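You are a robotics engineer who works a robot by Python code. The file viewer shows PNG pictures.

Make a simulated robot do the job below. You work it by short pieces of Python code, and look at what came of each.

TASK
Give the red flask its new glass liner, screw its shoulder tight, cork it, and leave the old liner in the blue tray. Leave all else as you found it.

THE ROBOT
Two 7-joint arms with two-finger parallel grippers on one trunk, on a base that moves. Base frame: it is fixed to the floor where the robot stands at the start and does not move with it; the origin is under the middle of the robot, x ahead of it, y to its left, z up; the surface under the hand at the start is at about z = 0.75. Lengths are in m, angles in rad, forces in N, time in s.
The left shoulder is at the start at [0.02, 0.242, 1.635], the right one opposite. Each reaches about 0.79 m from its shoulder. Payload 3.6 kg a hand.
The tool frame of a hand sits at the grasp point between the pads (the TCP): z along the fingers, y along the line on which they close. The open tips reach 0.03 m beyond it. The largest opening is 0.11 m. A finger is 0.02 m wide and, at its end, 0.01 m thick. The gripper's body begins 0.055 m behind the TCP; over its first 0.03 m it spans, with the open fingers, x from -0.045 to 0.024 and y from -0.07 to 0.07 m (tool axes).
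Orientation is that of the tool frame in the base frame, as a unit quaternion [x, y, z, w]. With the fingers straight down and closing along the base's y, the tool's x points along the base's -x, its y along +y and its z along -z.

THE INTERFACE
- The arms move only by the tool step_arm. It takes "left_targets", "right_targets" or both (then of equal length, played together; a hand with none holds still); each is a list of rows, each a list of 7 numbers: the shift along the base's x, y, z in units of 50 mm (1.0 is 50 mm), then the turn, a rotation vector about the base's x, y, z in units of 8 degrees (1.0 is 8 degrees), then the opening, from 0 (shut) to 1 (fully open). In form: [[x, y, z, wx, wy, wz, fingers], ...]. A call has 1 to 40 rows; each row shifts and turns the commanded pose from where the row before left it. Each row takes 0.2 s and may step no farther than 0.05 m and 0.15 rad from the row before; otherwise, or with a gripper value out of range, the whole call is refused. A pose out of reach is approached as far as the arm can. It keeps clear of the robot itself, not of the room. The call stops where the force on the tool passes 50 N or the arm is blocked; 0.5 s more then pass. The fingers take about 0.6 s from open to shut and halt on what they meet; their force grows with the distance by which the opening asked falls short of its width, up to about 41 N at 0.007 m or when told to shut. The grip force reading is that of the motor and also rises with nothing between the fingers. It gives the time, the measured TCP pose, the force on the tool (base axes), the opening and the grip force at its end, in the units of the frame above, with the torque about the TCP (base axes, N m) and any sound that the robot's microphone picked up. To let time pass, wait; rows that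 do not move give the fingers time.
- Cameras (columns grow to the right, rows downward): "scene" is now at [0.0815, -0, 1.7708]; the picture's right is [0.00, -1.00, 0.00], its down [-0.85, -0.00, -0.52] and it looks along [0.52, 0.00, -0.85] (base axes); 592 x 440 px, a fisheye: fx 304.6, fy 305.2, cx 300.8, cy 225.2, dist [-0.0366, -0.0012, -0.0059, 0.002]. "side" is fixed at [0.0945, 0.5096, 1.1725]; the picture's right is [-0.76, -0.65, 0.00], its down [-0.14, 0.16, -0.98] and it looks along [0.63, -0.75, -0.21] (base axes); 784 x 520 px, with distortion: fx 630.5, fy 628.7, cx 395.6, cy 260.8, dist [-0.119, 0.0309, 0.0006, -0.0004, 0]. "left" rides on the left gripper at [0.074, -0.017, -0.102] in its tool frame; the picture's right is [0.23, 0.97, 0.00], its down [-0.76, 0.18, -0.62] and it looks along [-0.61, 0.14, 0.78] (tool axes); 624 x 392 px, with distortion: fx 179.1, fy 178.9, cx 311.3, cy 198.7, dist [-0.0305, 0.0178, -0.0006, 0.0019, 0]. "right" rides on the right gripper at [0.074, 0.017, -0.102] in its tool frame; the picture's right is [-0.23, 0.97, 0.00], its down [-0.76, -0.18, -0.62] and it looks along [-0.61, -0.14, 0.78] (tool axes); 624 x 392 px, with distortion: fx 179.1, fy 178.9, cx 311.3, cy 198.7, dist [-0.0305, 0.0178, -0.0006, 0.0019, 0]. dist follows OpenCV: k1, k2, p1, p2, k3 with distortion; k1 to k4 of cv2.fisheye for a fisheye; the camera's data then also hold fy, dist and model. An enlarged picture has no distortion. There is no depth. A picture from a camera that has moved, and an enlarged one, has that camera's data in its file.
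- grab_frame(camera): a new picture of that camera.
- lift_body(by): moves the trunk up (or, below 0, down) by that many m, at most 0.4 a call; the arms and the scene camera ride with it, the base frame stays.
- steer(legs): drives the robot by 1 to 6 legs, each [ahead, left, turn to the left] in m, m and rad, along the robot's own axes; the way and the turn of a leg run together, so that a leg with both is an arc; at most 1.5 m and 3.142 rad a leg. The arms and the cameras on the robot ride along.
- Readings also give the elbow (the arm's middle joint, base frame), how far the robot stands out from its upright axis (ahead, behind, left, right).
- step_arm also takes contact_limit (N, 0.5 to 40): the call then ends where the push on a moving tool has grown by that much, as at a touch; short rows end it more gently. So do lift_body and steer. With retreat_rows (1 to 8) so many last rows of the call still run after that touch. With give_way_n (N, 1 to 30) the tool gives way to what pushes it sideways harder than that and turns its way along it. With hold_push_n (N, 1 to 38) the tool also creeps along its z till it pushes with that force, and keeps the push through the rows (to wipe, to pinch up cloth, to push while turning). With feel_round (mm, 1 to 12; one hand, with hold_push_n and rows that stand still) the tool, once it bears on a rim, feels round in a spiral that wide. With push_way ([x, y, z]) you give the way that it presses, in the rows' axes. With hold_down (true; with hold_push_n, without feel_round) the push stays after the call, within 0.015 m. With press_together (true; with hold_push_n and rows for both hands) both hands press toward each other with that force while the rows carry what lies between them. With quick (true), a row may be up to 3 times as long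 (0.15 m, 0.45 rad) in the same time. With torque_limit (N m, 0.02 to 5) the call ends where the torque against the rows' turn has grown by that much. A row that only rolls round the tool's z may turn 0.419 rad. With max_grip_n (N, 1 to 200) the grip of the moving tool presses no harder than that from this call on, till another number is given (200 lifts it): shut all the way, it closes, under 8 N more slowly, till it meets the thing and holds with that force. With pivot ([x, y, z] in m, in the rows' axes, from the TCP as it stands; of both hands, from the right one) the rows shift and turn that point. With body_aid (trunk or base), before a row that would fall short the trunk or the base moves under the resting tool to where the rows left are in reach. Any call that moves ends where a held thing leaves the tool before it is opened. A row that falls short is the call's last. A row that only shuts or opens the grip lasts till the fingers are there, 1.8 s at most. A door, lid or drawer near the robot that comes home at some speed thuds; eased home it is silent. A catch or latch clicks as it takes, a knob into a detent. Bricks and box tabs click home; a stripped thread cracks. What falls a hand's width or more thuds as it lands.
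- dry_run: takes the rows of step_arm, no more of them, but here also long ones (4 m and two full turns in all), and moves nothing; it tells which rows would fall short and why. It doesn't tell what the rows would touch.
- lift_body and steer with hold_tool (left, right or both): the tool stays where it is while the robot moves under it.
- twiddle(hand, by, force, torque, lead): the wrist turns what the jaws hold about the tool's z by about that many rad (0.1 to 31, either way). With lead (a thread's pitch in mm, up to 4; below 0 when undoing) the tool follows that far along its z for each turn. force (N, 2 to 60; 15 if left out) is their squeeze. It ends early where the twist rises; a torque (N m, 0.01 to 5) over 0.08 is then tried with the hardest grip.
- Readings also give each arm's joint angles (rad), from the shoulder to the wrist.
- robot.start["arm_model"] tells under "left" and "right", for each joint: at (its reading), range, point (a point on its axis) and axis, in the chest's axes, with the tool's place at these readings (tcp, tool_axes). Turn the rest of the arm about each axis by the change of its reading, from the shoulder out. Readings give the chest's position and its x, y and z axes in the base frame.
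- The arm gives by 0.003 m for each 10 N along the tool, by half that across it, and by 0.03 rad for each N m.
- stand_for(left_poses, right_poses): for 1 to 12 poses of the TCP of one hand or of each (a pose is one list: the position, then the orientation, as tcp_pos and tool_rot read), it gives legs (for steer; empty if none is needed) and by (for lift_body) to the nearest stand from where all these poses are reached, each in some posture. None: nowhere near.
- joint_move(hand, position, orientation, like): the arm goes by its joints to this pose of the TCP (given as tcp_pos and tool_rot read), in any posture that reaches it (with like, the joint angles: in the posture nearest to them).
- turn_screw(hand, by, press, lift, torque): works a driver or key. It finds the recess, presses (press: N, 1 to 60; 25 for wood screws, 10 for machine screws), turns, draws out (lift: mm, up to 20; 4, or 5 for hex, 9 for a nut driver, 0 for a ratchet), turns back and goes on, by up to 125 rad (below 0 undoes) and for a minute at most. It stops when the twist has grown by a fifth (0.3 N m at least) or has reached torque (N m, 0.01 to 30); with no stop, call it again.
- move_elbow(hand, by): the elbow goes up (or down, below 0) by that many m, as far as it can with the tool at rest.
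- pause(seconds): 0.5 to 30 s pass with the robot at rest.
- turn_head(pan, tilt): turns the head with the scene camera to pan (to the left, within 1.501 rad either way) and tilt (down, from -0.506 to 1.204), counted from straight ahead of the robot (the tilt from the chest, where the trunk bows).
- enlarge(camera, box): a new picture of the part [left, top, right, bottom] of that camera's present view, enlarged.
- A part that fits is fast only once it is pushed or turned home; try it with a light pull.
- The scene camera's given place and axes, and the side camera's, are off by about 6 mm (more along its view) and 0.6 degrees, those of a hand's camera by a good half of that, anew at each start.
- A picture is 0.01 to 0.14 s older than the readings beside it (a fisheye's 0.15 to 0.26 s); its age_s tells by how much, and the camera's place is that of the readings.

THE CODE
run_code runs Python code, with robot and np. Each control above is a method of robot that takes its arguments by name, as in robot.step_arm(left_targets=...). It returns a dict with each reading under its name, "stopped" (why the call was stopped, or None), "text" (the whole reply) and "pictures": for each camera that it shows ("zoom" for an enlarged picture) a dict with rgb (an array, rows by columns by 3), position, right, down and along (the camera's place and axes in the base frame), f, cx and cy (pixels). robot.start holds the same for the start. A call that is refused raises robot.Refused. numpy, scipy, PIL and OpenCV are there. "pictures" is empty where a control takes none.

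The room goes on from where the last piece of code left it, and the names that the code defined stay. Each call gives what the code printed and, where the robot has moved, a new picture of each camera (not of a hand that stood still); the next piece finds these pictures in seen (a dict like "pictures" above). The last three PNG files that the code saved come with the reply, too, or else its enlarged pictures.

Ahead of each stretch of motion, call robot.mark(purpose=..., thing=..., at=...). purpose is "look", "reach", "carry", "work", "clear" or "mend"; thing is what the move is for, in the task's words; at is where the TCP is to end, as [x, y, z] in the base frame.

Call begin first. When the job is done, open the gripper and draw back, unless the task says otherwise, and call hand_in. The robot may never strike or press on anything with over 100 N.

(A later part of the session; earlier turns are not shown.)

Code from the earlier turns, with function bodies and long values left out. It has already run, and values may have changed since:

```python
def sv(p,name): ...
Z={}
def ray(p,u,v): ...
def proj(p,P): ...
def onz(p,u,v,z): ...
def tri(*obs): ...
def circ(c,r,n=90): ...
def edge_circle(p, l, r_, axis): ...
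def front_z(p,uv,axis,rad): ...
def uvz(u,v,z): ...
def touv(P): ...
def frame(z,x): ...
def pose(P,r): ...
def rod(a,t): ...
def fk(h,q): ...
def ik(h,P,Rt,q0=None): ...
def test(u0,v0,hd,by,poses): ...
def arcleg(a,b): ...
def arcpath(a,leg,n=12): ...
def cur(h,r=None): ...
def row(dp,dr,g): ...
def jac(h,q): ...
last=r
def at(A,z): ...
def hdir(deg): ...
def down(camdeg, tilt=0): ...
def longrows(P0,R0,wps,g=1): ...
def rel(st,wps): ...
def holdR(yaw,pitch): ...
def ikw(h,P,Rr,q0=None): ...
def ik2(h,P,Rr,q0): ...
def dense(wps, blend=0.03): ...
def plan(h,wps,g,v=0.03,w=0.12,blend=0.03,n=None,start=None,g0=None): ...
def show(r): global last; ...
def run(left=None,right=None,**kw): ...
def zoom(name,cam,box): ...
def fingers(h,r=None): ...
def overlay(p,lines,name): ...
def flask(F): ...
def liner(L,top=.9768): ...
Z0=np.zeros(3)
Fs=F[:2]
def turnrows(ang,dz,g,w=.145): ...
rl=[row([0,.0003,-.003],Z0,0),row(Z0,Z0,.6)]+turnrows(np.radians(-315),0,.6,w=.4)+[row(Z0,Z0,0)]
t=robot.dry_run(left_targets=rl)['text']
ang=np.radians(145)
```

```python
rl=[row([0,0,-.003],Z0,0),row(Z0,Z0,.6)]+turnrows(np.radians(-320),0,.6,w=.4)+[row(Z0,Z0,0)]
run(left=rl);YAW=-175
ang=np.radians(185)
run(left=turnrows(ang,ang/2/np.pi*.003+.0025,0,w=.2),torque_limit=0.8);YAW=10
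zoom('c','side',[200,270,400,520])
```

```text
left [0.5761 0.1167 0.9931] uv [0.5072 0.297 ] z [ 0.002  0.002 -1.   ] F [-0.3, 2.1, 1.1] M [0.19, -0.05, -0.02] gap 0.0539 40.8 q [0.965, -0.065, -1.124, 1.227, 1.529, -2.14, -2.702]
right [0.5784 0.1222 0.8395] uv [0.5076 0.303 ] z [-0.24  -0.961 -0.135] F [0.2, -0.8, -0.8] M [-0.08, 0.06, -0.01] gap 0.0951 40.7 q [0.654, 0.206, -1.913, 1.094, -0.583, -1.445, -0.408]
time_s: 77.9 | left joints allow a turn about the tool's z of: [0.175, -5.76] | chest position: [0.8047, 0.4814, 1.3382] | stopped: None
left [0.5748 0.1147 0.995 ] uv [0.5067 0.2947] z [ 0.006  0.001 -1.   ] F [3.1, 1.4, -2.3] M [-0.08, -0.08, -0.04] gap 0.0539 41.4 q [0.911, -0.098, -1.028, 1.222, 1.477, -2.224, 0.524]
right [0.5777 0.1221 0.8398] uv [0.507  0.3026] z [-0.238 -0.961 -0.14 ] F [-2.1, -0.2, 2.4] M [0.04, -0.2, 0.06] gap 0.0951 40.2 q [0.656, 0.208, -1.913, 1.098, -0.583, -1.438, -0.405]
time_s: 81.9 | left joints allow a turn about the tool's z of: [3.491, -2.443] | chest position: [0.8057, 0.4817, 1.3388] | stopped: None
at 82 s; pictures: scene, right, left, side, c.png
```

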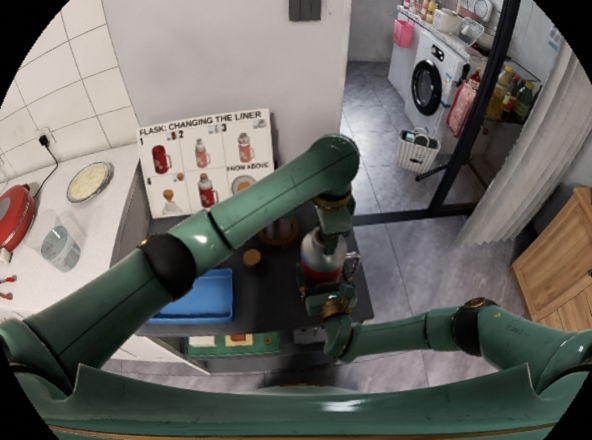

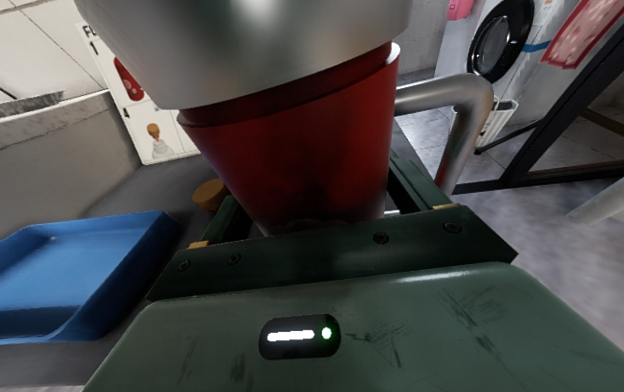

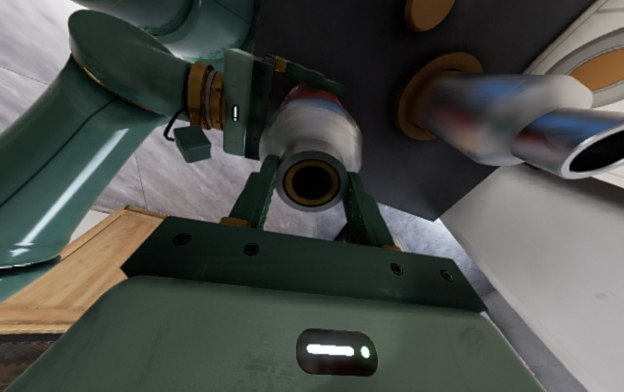

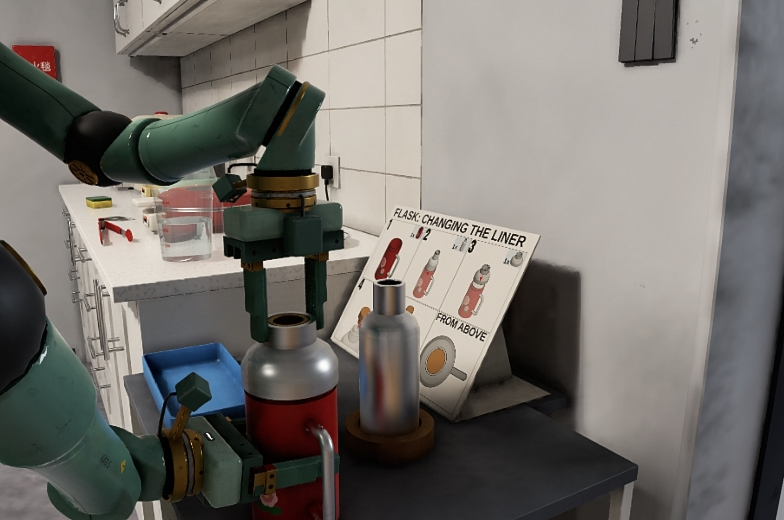

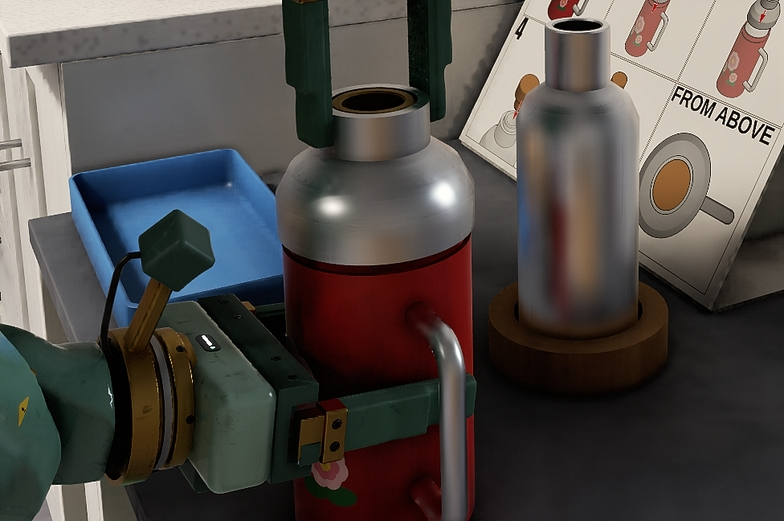

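```python
run(left=[row([.0004,.0002,.002],Z0,0)]*2+[row([0,0,.004],Z0,0)]*4,contact_limit=8)
zoom('c','side',[200,270,400,520])
```

```text
left [0.5754 0.1169 0.9963] uv [0.5065 0.297 ] z [ 0.004  0.002 -1.   ] F [-0.2, -0.4, -4.9] M [0.02, -0.01, -0.02] gap 0.0539 41.0 q [0.908, -0.093, -1.03, 1.234, 1.48, -2.227, 0.531]
right [0.578  0.1227 0.8395] uv [0.5071 0.3033] z [-0.238 -0.961 -0.14 ] F [0.5, -0.1, -0.1] M [-0.04, 0.02, 0.05] gap 0.0951 40.4 q [0.654, 0.208, -1.913, 1.1, -0.583, -1.442, -0.405]
time_s: 83.0 | left joints allow a turn about the tool's z of: [3.491, -2.443] | chest position: [0.8055, 0.4812, 1.3388] | stopped in row 3 (left hand): the force on the tool changed by as much as was asked; the commanded pose now lies on the row's line, as far along as the tool got | stopped: stopped in row 3 (left hand): the force on the tool changed by as much as was asked; the commanded pose now lies on the row's line, as far along as the tool got
at 83 s; pictures: scene, side, c.png
```

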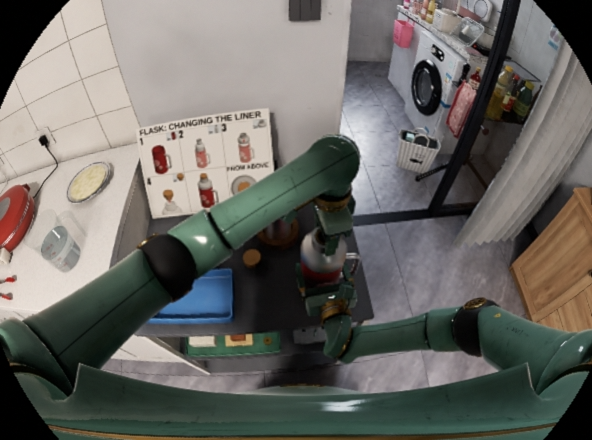

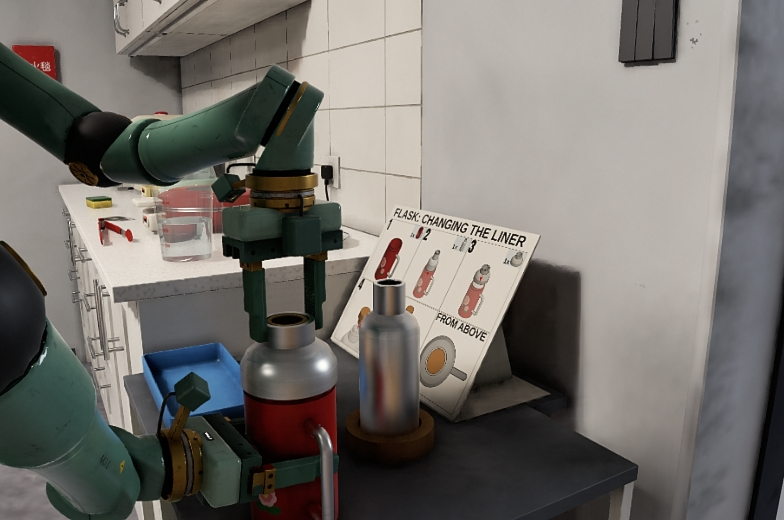

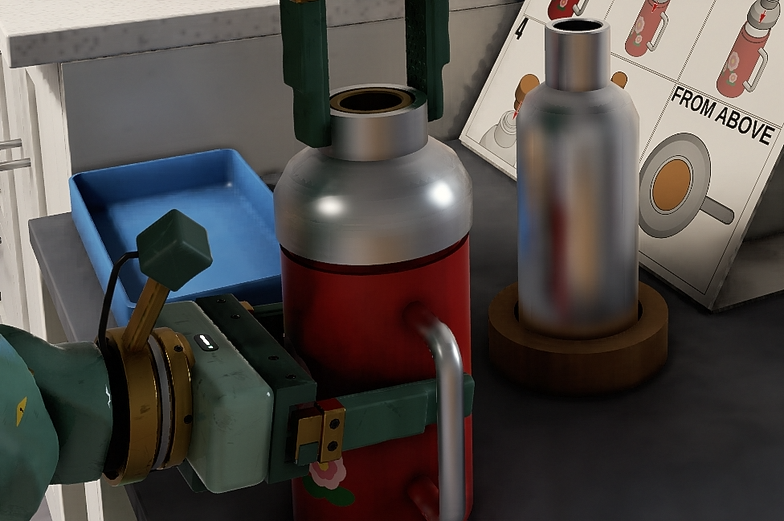

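```python
ang=np.radians(135)
run(left=turnrows(ang,ang/2/np.pi*.003+.001,0,w=.16),torque_limit=0.8);YAW=145
zoom('c','side',[200,270,400,520])
```

```text
left [0.575  0.1172 0.9949] uv [0.506  0.2971] z [ 0.002 -0.001 -1.   ] F [-2.2, 1.6, -2.3] M [0.07, -0.04, -0.04] gap 0.0539 40.4 q [0.827, -0.148, -0.892, 1.241, 1.391, -2.335, 2.876]
right [0.5782 0.1224 0.8394] uv [0.5074 0.3031] z [-0.236 -0.962 -0.141] F [1.9, -0.5, 0.1] M [0.09, 0.28, 0.11] gap 0.0951 40.4 q [0.656, 0.208, -1.915, 1.101, -0.581, -1.443, -0.415]
time_s: 86.6 | left joints allow a turn about the tool's z of: [5.76, -0.175] | chest position: [0.8048, 0.4817, 1.3377] | stopped: None
at 87 s; pictures: scene, right, left, side, c.png
```

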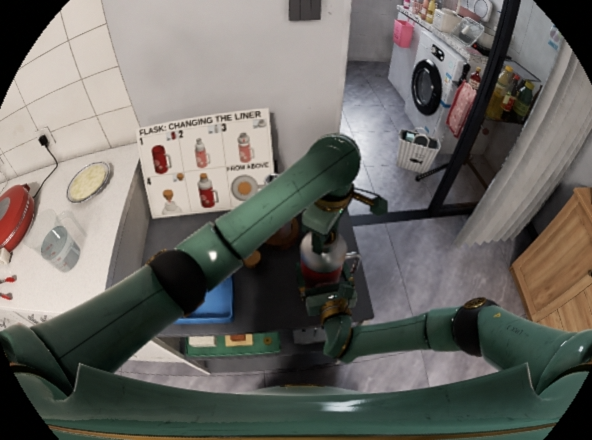

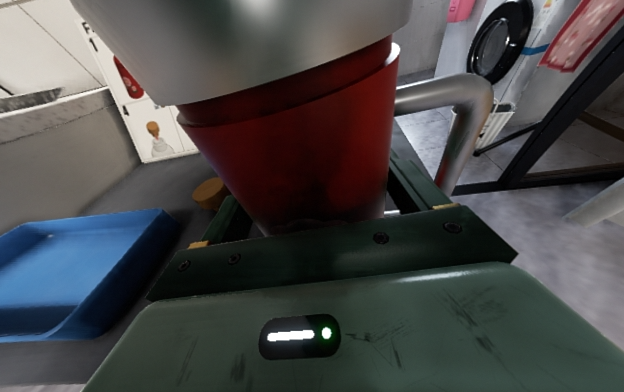

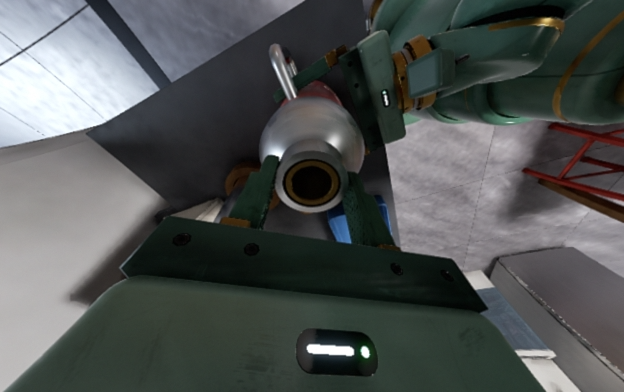

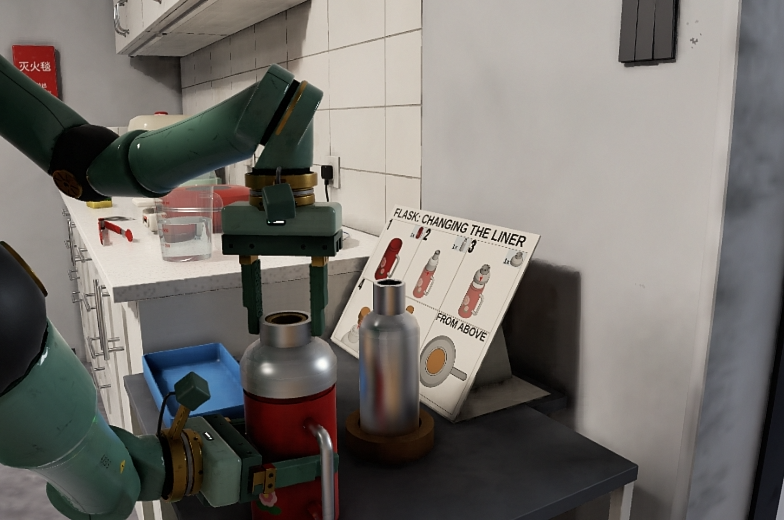

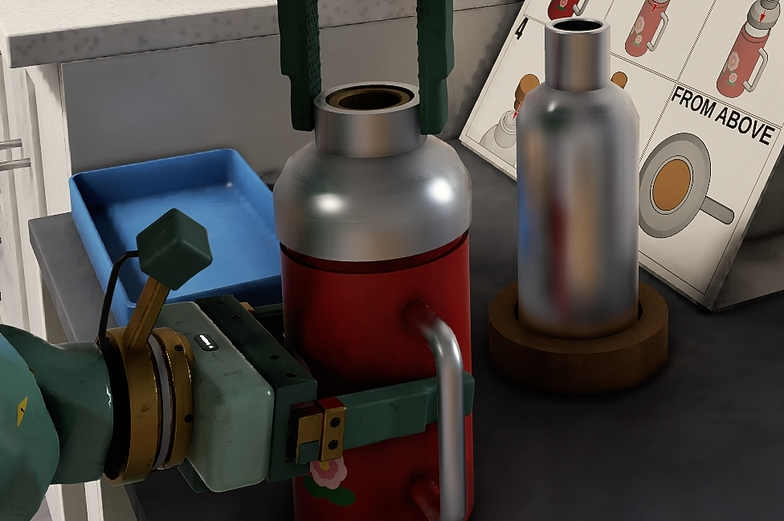

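```python
run(left=[row([-.0002,0,.001],Z0,0)]*3)
if last['left_wrist_force'][2]<-4:
    rl=[row([0,0,-.004],Z0,0),row(Z0,Z0,.6)]+turnrows(np.radians(-320),0,.6,w=.4)+[row(Z0,Z0,0)]
    run(left=rl);YAW=-175
    ang=np.radians(180)
    run(left=turnrows(ang,ang/2/np.pi*.003+.002,0,w=.16)+[row([0,0,.001],Z0,0)]*2,torque_limit=0.8);YAW=5
zoom('c','side',[200,270,400,520])
```

```text
left [0.5756 0.116  0.9976] uv [0.507  0.2962] z [ 0.002  0.004 -1.   ] F [-0.9, 1.7, -8.5] M [0.11, -0.06, -0.06] gap 0.0539 40.9 q [0.831, -0.15, -0.892, 1.236, 1.393, -2.339, 2.875]
right [0.578  0.1221 0.8404] uv [0.5073 0.3027] z [-0.24  -0.96  -0.141] F [-0.3, -1.8, 3.0] M [-0.01, 0.19, 0.02] gap 0.0951 40.0 q [0.658, 0.209, -1.913, 1.107, -0.578, -1.443, -0.419]
time_s: 87.5 | left joints allow a turn about the tool's z of: [5.76, -0.175] | chest position: [0.8046, 0.4817, 1.3377] | stopped: None
left [0.5745 0.1159 0.996 ] uv [0.506  0.2957] z [-0.    -0.002 -1.   ] F [0.1, -0.3, 1.8] M [-0.06, 0.07, 0.01] gap 0.0548 41.1 q [0.972, -0.059, -1.133, 1.237, 1.538, -2.14, -2.69]
right [0.5784 0.1212 0.8395] uv [0.508 0.302] z [-0.24  -0.961 -0.137] F [-0.8, -0.2, -0.5] M [0.07, 0.09, -0.04] gap 0.0951 40.1 q [0.654, 0.204, -1.913, 1.093, -0.583, -1.442, -0.407]
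time_s: 92.4 | left joints allow a turn about the tool's z of: [0.175, -5.76] | chest position: [0.8036, 0.4798, 1.339] | stopped: None
left [0.5752 0.1158 0.9976] uv [0.5067 0.2959] z [ 0.002  0.002 -1.   ] F [0.6, 0.6, -8.1] M [0.0, -0.03, -0.04] gap 0.0548 41.1 q [0.937, -0.08, -1.066, 1.236, 1.513, -2.204, 0.45]
right [0.5774 0.1231 0.8411] uv [0.5064 0.3035] z [-0.241 -0.961 -0.139] F [-1.2, -0.1, 3.4] M [0.01, -0.1, 0.03] gap 0.0951 40.5 q [0.656, 0.206, -1.913, 1.098, -0.583, -1.438, -0.407]
time_s: 97.2 | left joints allow a turn about the tool's z of: [3.316, -2.618] | chest position: [0.8036, 0.4796, 1.3394] | stopped: None
at 97 s; pictures: scene, right, left, side, c.png
```

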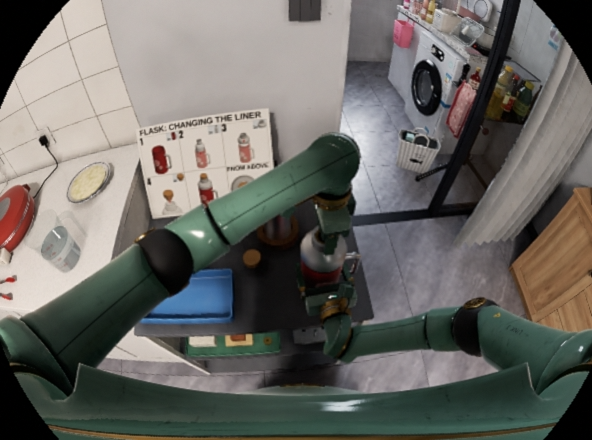

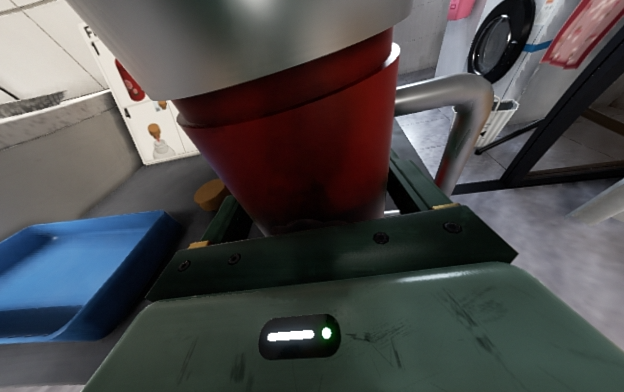

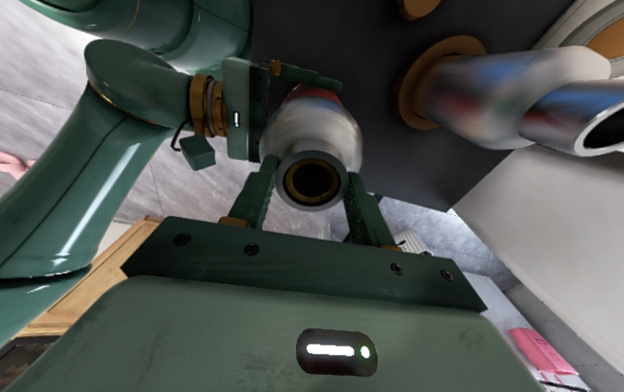

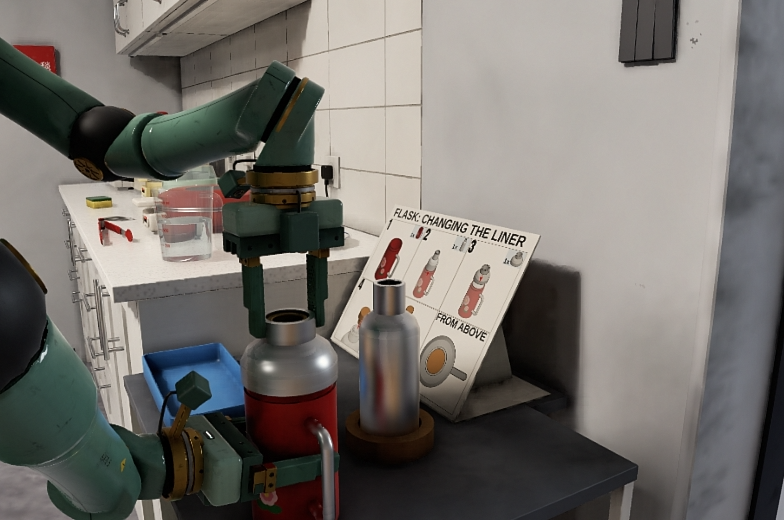

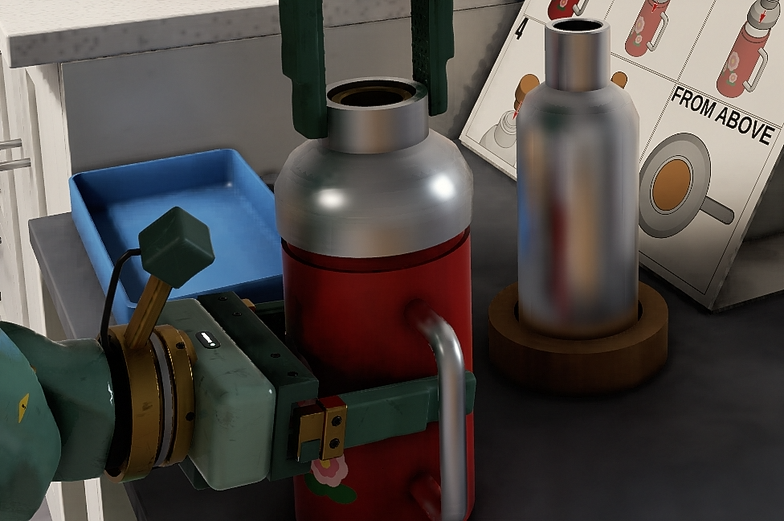

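```python
ang=np.radians(140)
run(left=turnrows(ang,ang/2/np.pi*.003+.0005,0,w=.16),torque_limit=0.8);YAW=145
zoom('c','side',[200,270,400,520])
```

```text
left [0.5754 0.1162 1.0052] uv [0.5067 0.2963] z [ 0.005  0.002 -1.   ] F [-0.2, -0.1, -0.5] M [-0.02, 0.02, -0.03] gap 0.0548 40.7 q [0.89, -0.115, -0.972, 1.246, 1.478, -2.306, 2.913]
right [0.5779 0.123  0.8389] uv [0.5069 0.3036] z [-0.239 -0.961 -0.14 ] F [-0.2, 0.1, -0.4] M [0.06, 0.11, -0.01] gap 0.0951 40.5 q [0.654, 0.206, -1.913, 1.1, -0.581, -1.442, -0.41]
time_s: 101.0 | left joints allow a turn about the tool's z of: [5.934, 0.0] | chest position: [0.8042, 0.4823, 1.3387] | stopped: None
at 101 s; pictures: scene, left, side, c.png
```

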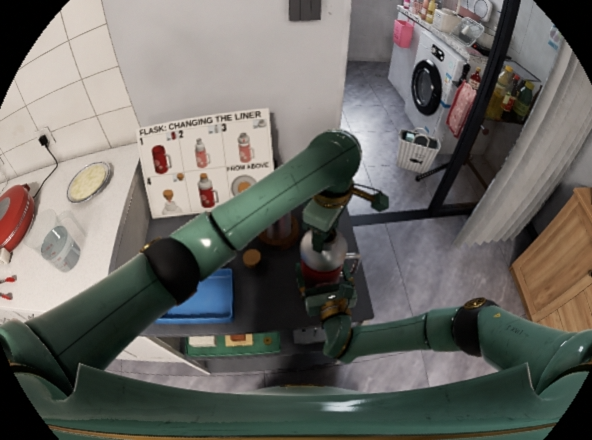

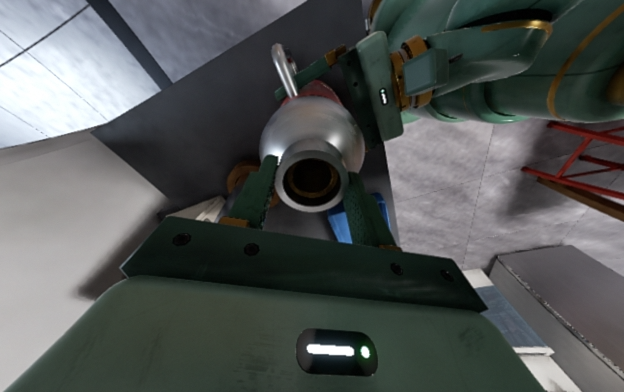

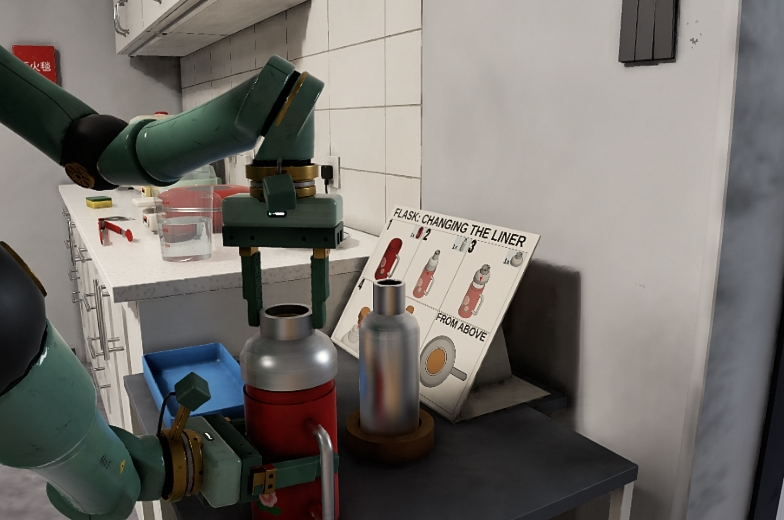

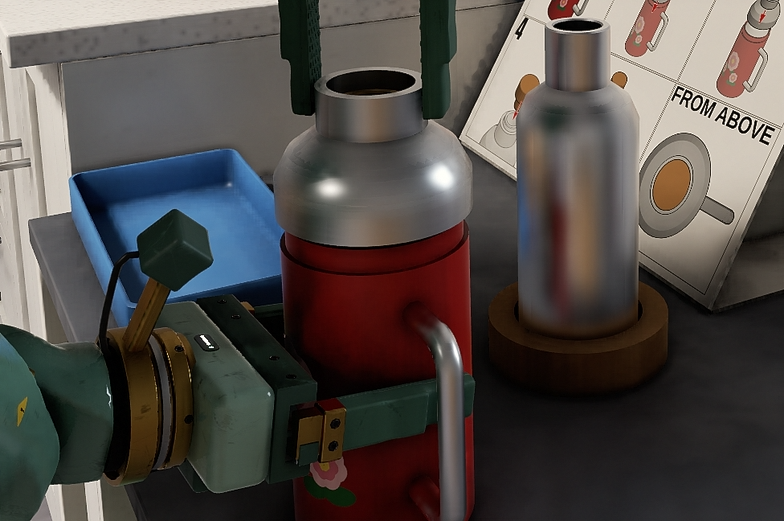

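```python
F=np.array([0.5755,0.1162,0])
SH=uvz(.652,.322,0)
rl=plan('left',[(at(F,1.03),down(143)),(at(F,1.10),down(115)),(at(SH,1.085),down(55)),(at(SH,.93),down(15)),(at(SH,.842),down(15))],0,v=.03,w=.145,blend=[0,.022,.04,0])
t=robot.dry_run(left_targets=rl+[row([0,0,-.015],Z0,0)])['text'];print(len(rl),t)
if t.startswith('every'):
    robot.mark(purpose='carry',thing="flask's shoulder",at=list(at(SH,.832)))
    run(left=rl)
    if not last['stopped']: run(left=[row([0,0,-.002],Z0,0)]*9,contact_limit=3)
zoom('c','side',[200,270,400,520])
```

```text
22 every row is in reach
left [0.722  0.0949 0.8393] uv [0.6523 0.3237] z [ 0.004  0.006 -1.   ] F [0.4, -0.3, 0.6] M [0.0, -0.01, 0.0] gap 0.0548 40.7 q [0.567, 0.257, -1.0, 1.374, 1.14, -1.805, 0.23]
right [0.578  0.1231 0.8389] uv [0.507  0.3037] z [-0.237 -0.962 -0.138] F [0.0, -0.3, -0.8] M [0.05, 0.06, -0.03] gap 0.0951 40.5 q [0.654, 0.206, -1.913, 1.096, -0.581, -1.442, -0.408]
time_s: 105.8 | left joints allow a turn about the tool's z of: [3.316, -2.967] | chest position: [0.8044, 0.4824, 1.339] | stopped: None
left [0.7204 0.0949 0.8308] uv [0.6508 0.3231] z [ 0.004  0.006 -1.   ] F [0.1, 0.3, -0.6] M [-0.03, 0.02, 0.04] gap 0.0548 40.9 q [0.565, 0.246, -1.007, 1.337, 1.117, -1.765, 0.204]
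right [0.578 0.123 0.839] uv [0.507  0.3036] z [-0.238 -0.961 -0.137] F [-0.2, 0.7, 0.4] M [0.04, 0.05, -0.03] gap 0.0951 40.6 q [0.654, 0.206, -1.913, 1.094, -0.583, -1.442, -0.405]
time_s: 107.8 | left joints allow a turn about the tool's z of: [3.316, -2.967] | chest position: [0.8045, 0.4825, 1.339] | stopped in row 7 (left hand): the force on the tool changed by as much as was asked; the commanded pose now lies on the row's line, as far along as the tool got | stopped: stopped in row 7 (left hand): the force on the tool changed by as much as was asked; the commanded pose now lies on the row's line, as far along as the tool got
at 108 s; pictures: scene, left, side, c.png
```

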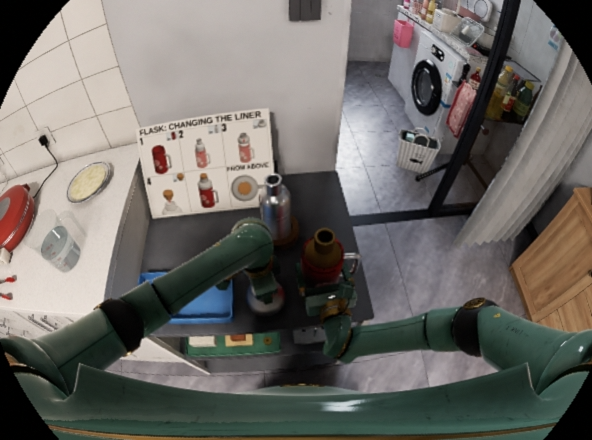

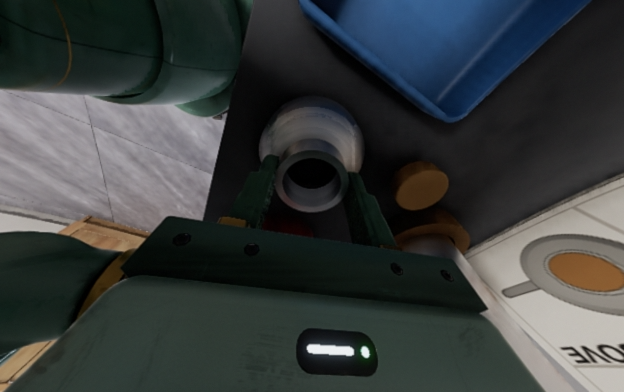

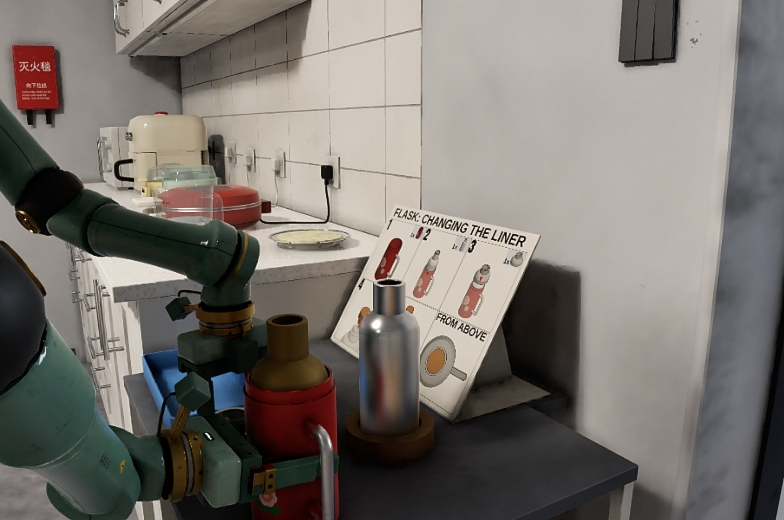

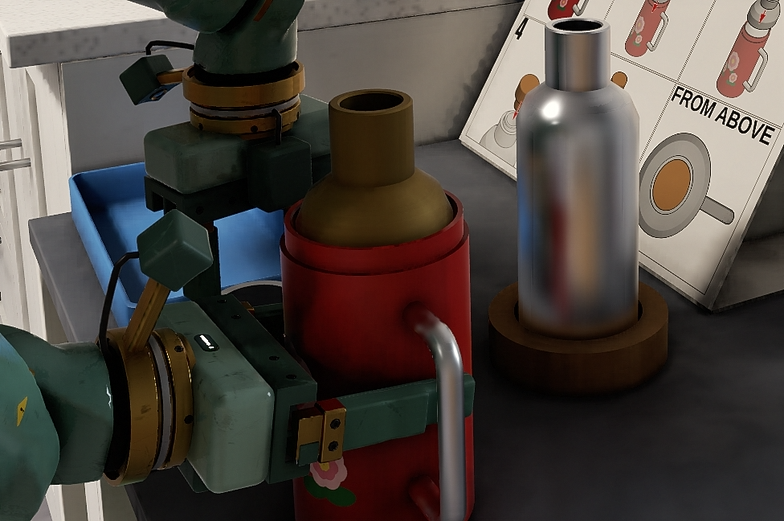

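```python
SHP=(np.array([0.7212,0.0949,0.8308]),down(15))
p=Z['c']
print('old neck',edge_circle(p,(329,104),(412,100),Fs),front_z(p,(372,186),Fs,.021),'rim',edge_circle(p,(284,215),(465,205),Fs),edge_circle(p,(291,215),(457,205),Fs),front_z(p,(375,250),Fs,.046))
print('tray corners',touv(onz(seen['left'],452,126,.791)),touv(onz(seen['left'],297,6,.791)))
robot.mark(purpose='clear',thing="flask's shoulder",at=list(SHP[0]))
run(left=[row(Z0,Z0,.66)])
RO=down(0,68);zo=RO.apply([0,0,1]);NO=at(F,.963)
rl=plan('left',[(at(SHP[0],.89),down(13,5)),(uvz(.63,.305,.985),down(3,50)),(NO-zo*.06,RO)],.62,v=.03,w=.145,blend=[.02,.04])
t=robot.dry_run(left_targets=rl+[row(zo*.052,Z0,.6),row([0,0,.19],Z0,0)])['text'];print(len(rl),t)
robot.mark(purpose='reach',thing='old liner',at=list(NO-zo*.008))
if t.startswith('every'): run(left=rl)
ln=fingers('left')+liner(F,.980)+[circ(at(F,.922),.046)]
overlay(zoom('b','left',[220,40,400,240]),ln,'b');overlay(zoom('c','side',[200,270,360,420]),ln,'c');zoom('t','scene',[120,230,300,345])
```

```text
old neck (np.float64(0.0412), array([0.9793, 0.9791]), array([0.5748, 0.1149])) 0.9423 rim (np.float64(0.0913), array([0.9231, 0.9219]), array([0.5745, 0.1146])) (np.float64(0.0838), array([0.9227, 0.922 ]), array([0.5747, 0.1149])) 0.9194
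tray corners [0.733  0.2457] [0.7334 0.3773]
left [0.7213 0.0945 0.8309] uv [0.6518 0.323 ] z [ 0.006  0.006 -1.   ] F [0.6, 0.0, 0.2] M [-0.02, 0.02, 0.02] gap 0.0727 0.2 q [0.565, 0.244, -1.007, 1.333, 1.117, -1.763, 0.202]
right [0.578  0.1229 0.8389] uv [0.507  0.3035] z [-0.237 -0.962 -0.138] F [0.3, 0.7, -0.6] M [0.05, 0.05, 0.0] gap 0.0951 40.6 q [0.654, 0.206, -1.913, 1.096, -0.581, -1.442, -0.407]
time_s: 108.3 | left_mean force: [0.04, 0.38, -0.09] | right_mean force: [0.13, 0.05, 0.05] | left joints allow a turn about the tool's z of: [3.316, -2.967] | chest position: [0.8044, 0.4823, 1.339] | stopped: None
12 every row is in reach
left [0.6262 0.0982 0.9872] uv [0.5606 0.2957] z [-0.878  0.303 -0.371] F [0.1, -0.9, 0.3] M [0.03, -0.01, -0.01] gap 0.0675 0.1 q [0.386, 0.283, -0.555, 1.508, 1.808, -1.215, -0.885]
right [0.578  0.123  0.8389] uv [0.507  0.3036] z [-0.238 -0.961 -0.141] F [0.3, -0.9, 0.4] M [0.03, 0.07, 0.02] gap 0.0951 40.1 q [0.656, 0.208, -1.913, 1.1, -0.581, -1.442, -0.408]
time_s: 111.1 | left joints allow a turn about the tool's z of: [2.094, -4.712] | chest position: [0.8044, 0.4823, 1.3386] | stopped: None
at 111 s; pictures: scene, left, side, b.png, c.png, t.png
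```

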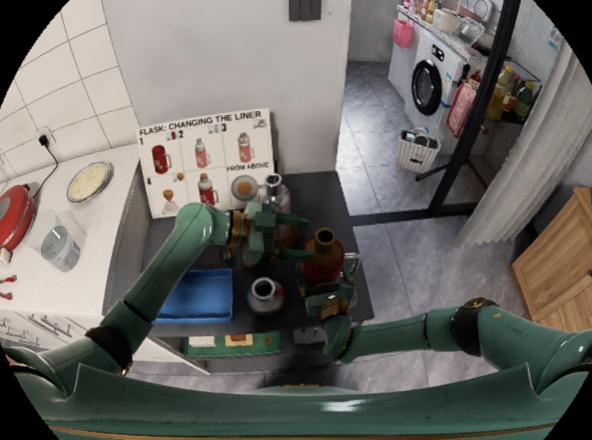

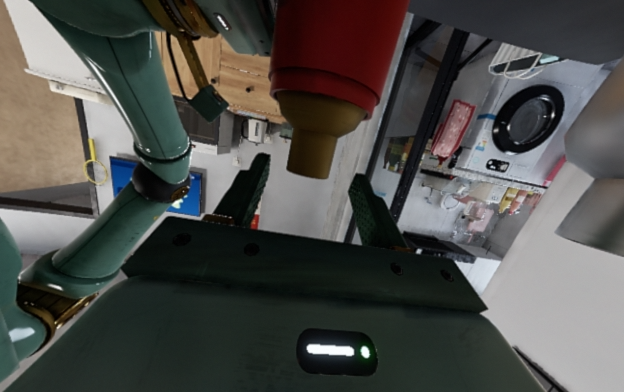

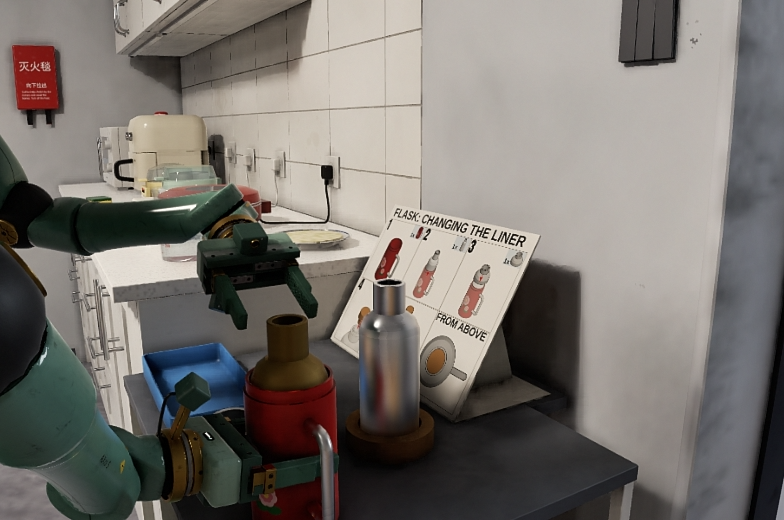

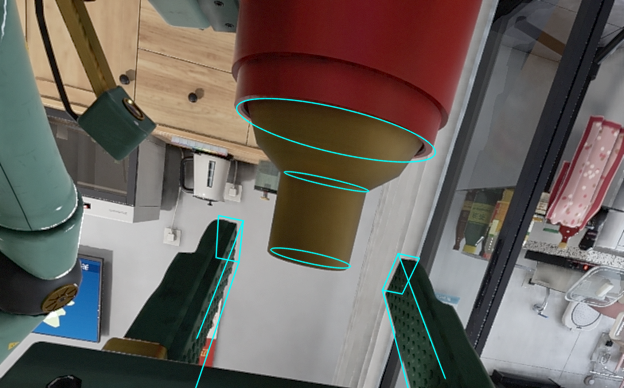

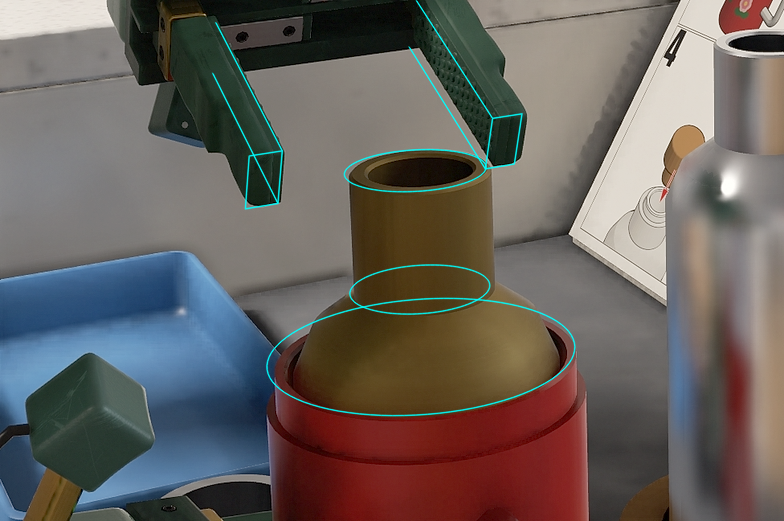

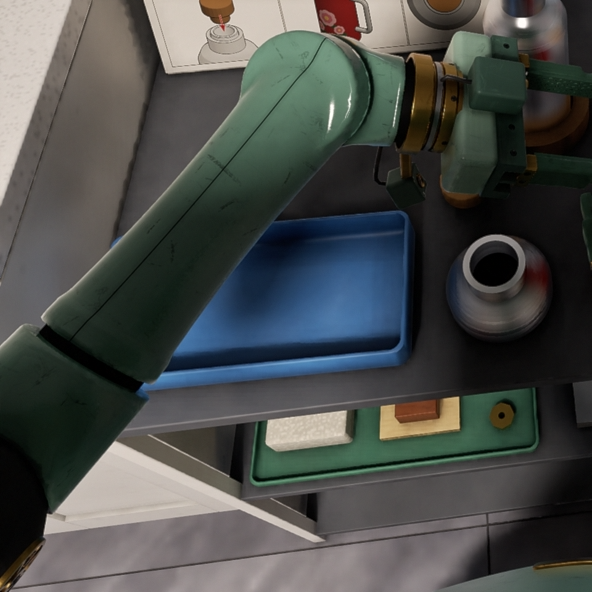

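```python
F=np.array([0.5754,0.1158,0]);NO=at(F,.963)
run(left=plan('left',[(NO-zo*.008,RO)],.52,v=.015))
run(left=[row(Z0,Z0,0)],max_grip_n=28)
OLD0=cur('left')
robot.mark(purpose='carry',thing='old liner',at=list(NO-zo*.008+[0,0,.195]))
run(left=[row([0,0,.005],Z0,0)]*3,contact_limit=12)
if not last['stopped'] and np.linalg.norm(last['left_wrist_force'])<7:
    run(left=[row([0,0,d],Z0,0) for d in[.006,.012]+[.018]*8+[.012,.006]])
zoom('c','side',[170,100,410,420]);zoom('b','left',[180,0,440,240])
```

```text
left [0.5845 0.1121 0.9641] uv [0.5167 0.2954] z [-0.877  0.303 -0.373] F [-0.5, 0.1, 0.1] M [-0.01, 0.0, -0.01] gap 0.0567 0.0 q [0.414, 0.161, -0.592, 1.365, 1.737, -1.155, -0.96]
right [0.5781 0.123  0.8389] uv [0.5071 0.3036] z [-0.24  -0.961 -0.137] F [0.5, 0.2, -0.4] M [0.05, 0.04, 0.04] gap 0.0951 40.5 q [0.654, 0.206, -1.913, 1.1, -0.581, -1.442, -0.41]
time_s: 112.6 | left joints allow a turn about the tool's z of: [1.92, -4.712] | chest position: [0.8043, 0.4823, 1.3386] | stopped: None
left [0.5843 0.1121 0.9643] uv [0.5165 0.2953] z [-0.879  0.296 -0.374] F [0.3, 0.3, 0.1] M [0.0, -0.02, 0.0] gap 0.0417 24.5 q [0.41, 0.161, -0.592, 1.372, 1.726, -1.148, -0.955]
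right [0.5779 0.1229 0.839 ] uv [0.5069 0.3035] z [-0.238 -0.961 -0.141] F [-0.7, -0.6, 0.1] M [0.08, -0.01, 0.0] gap 0.0951 40.3 q [0.656, 0.208, -1.911, 1.101, -0.581, -1.442, -0.41]
time_s: 114.0 | left_mean force: [-0.18, -0.01, 0.04] | right_mean force: [0.26, -0.05, 0.13] | left joints allow a turn about the tool's z of: [1.92, -4.712] | chest position: [0.8043, 0.4822, 1.3386] | stopped: None
left [0.5854 0.1127 0.9794] uv [0.5173 0.2962] z [-0.879  0.295 -0.375] F [0.0, -0.1, -2.9] M [-0.03, -0.04, -0.01] gap 0.0417 24.4 q [0.417, 0.18, -0.602, 1.428, 1.714, -1.154, -0.89]
right [0.5783 0.1228 0.8388] uv [0.5073 0.3035] z [-0.239 -0.961 -0.138] F [0.2, -1.4, 0.4] M [0.04, 0.08, 0.03] gap 0.0951 40.6 q [0.654, 0.206, -1.913, 1.096, -0.583, -1.442, -0.408]
time_s: 115.0 | left joints allow a turn about the tool's z of: [2.094, -4.712] | chest position: [0.8045, 0.4822, 1.3387] | stopped: None
left [0.5847 0.1128 1.1602] uv [0.5166 0.2961] z [-0.879  0.296 -0.374] F [-0.2, 0.2, -3.0] M [-0.03, 0.0, -0.01] gap 0.0417 23.9 q [0.67, 0.295, -0.649, 1.826, 1.691, -1.288, -0.243]
right [0.5783 0.1228 0.8388] uv [0.5073 0.3035] z [-0.237 -0.962 -0.136] F [0.2, -2.1, 2.2] M [0.03, 0.12, 0.03] gap 0.095 41.0 q [0.654, 0.206, -1.913, 1.096, -0.583, -1.442, -0.41]
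time_s: 117.8 | left joints allow a turn about the tool's z of: [2.793, -3.316] | chest position: [0.8046, 0.4822, 1.3387] | stopped: None
at 118 s; pictures: scene, left, side, c.png, b.png
```

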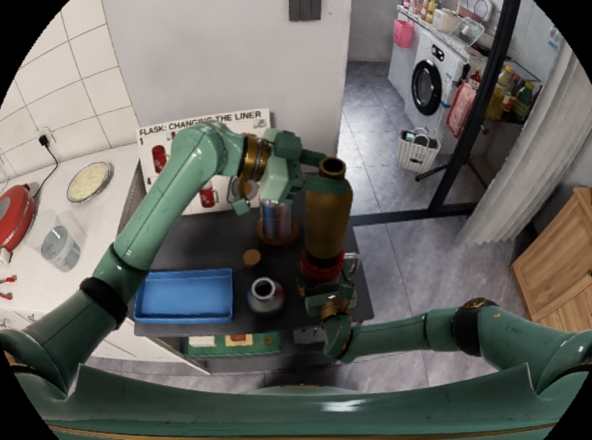

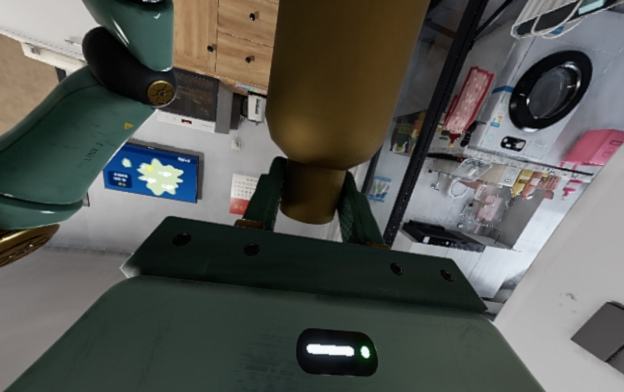

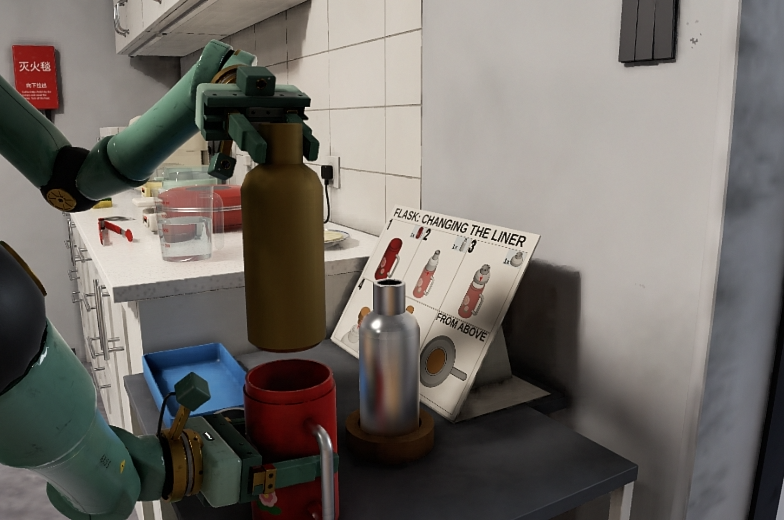

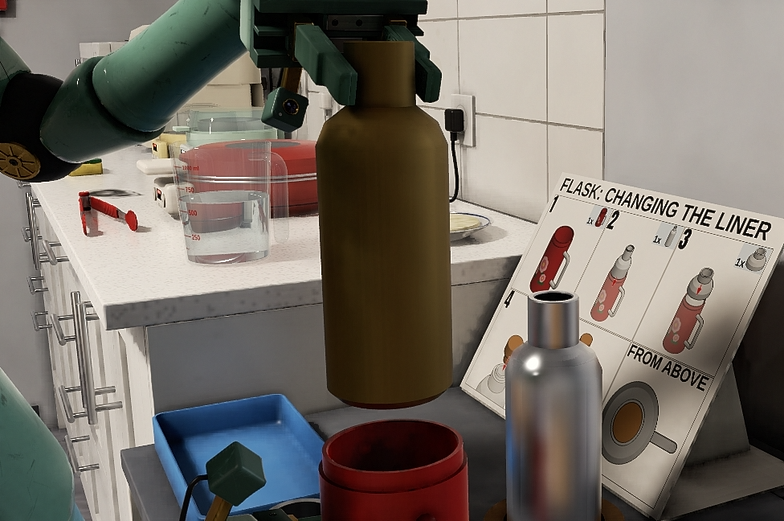

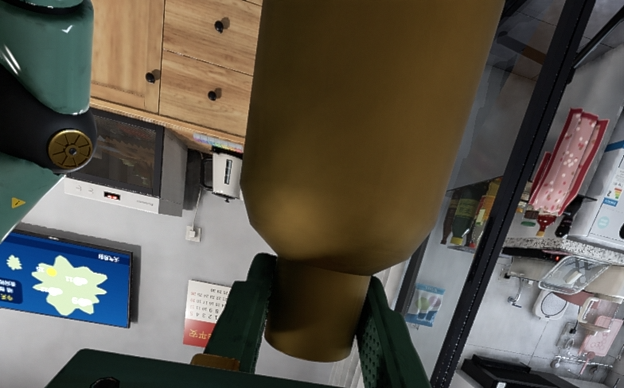

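```python
p=zoom('c','side',[230,310,350,400]);overlay(p,[],'c')
overlay(zoom('t','scene',[125,255,245,335]),[[uvz(.7335,.380,.791),uvz(1.010,.378,.791),uvz(1.010,.241,.791),uvz(.7335,.244,.791),uvz(.7335,.380,.791)]],'t')
overlay(zoom('s','scene',[285,220,365,300]),[],'s')
```

```text
at 118 s; pictures: c.png, t.png, s.png
```

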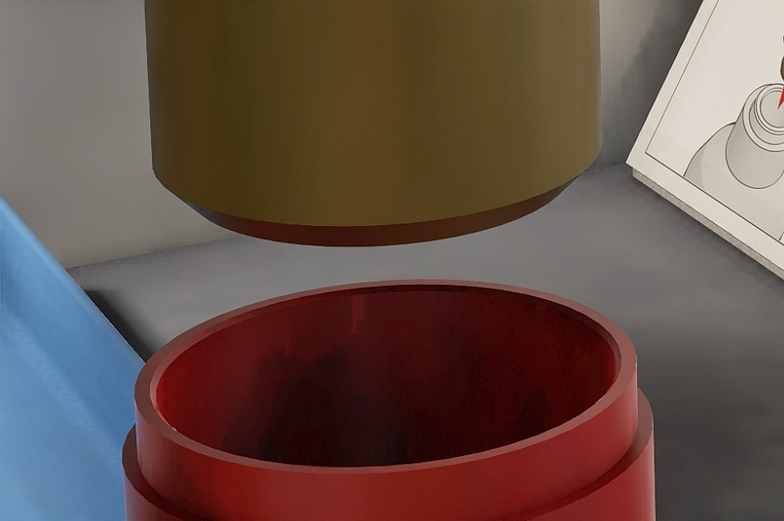

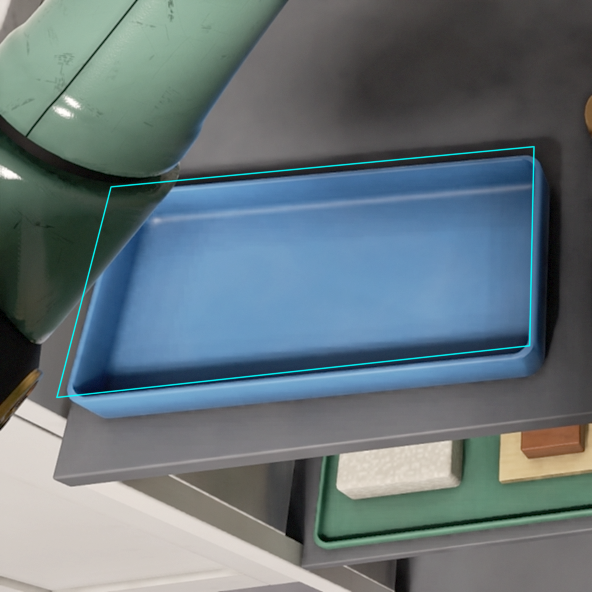

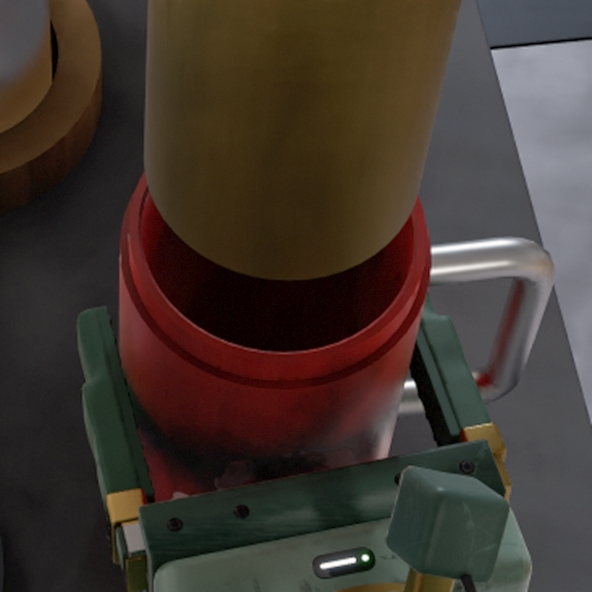

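```python
p=Z['c'];print('bottom',front_z(p,(370,226),Fs,.0395),front_z(p,(370,246),Fs,.032),front_z(p,(370,246),Fs,.028))
prof=np.array([(r*s,l) for s in(1,-1) for r,l in[(.032,.208),(.0395,.201),(.0395,.05)]])
def lpose(u,v,z,th):
    Rr=down(0,68-th);return (uvz(u,v,z)-Rr.apply([0,0,.009]),Rr)
def lay(th,zmin,umax=.982):
    t=np.radians(th);du=prof[:,1]*np.sin(t)+prof[:,0]*np.cos(t);dz=-prof[:,1]*np.cos(t)+prof[:,0]*np.sin(t)
    return lpose(umax-du.max(),.311,zmin-dz.min(),th)
rl=plan('left',[lpose(.62,.303,1.157,2),lpose(.80,.311,1.05,18),lay(32,.764)],0,v=.025,w=.08,blend=.05)
rest=plan('left',[lay(t,.763) for t in range(40,89,8)],0,start=lay(32,.764),v=.016,w=.08,blend=0)
t=robot.dry_run(left_targets=rl+rest)['text'];print(len(rl),len(rest),t)
robot.mark(purpose='carry',thing='old liner',at=list(lay(90,.754)[0]))
if t.startswith('every'): run(left=rl)
overlay(zoom('c','side',[110,240,290,450]),[],'c');overlay(zoom('t','scene',[110,230,250,340]),[],'t')
```

```text
bottom 0.9621 0.9557 0.9543
19 15 every row is in reach
left [0.9023 0.0193 0.9627] uv [0.8474 0.3105] z [-0.562  0.197 -0.803] F [1.0, 0.0, -3.4] M [0.04, 0.12, -0.02] gap 0.0417 24.6 q [0.218, 0.887, -0.363, 1.719, 1.925, -1.534, -0.754]
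right [0.5784 0.1231 0.8388] uv [0.5073 0.3038] z [-0.238 -0.961 -0.141] F [0.2, 0.0, 1.2] M [0.05, 0.13, 0.01] gap 0.095 40.7 q [0.654, 0.208, -1.913, 1.1, -0.581, -1.443, -0.412]
time_s: 122.2 | left joints allow a turn about the tool's z of: [2.443, -3.84] | chest position: [0.8052, 0.481, 1.3389] | stopped: None
at 122 s; pictures: scene, left, side, c.png, t.png
```

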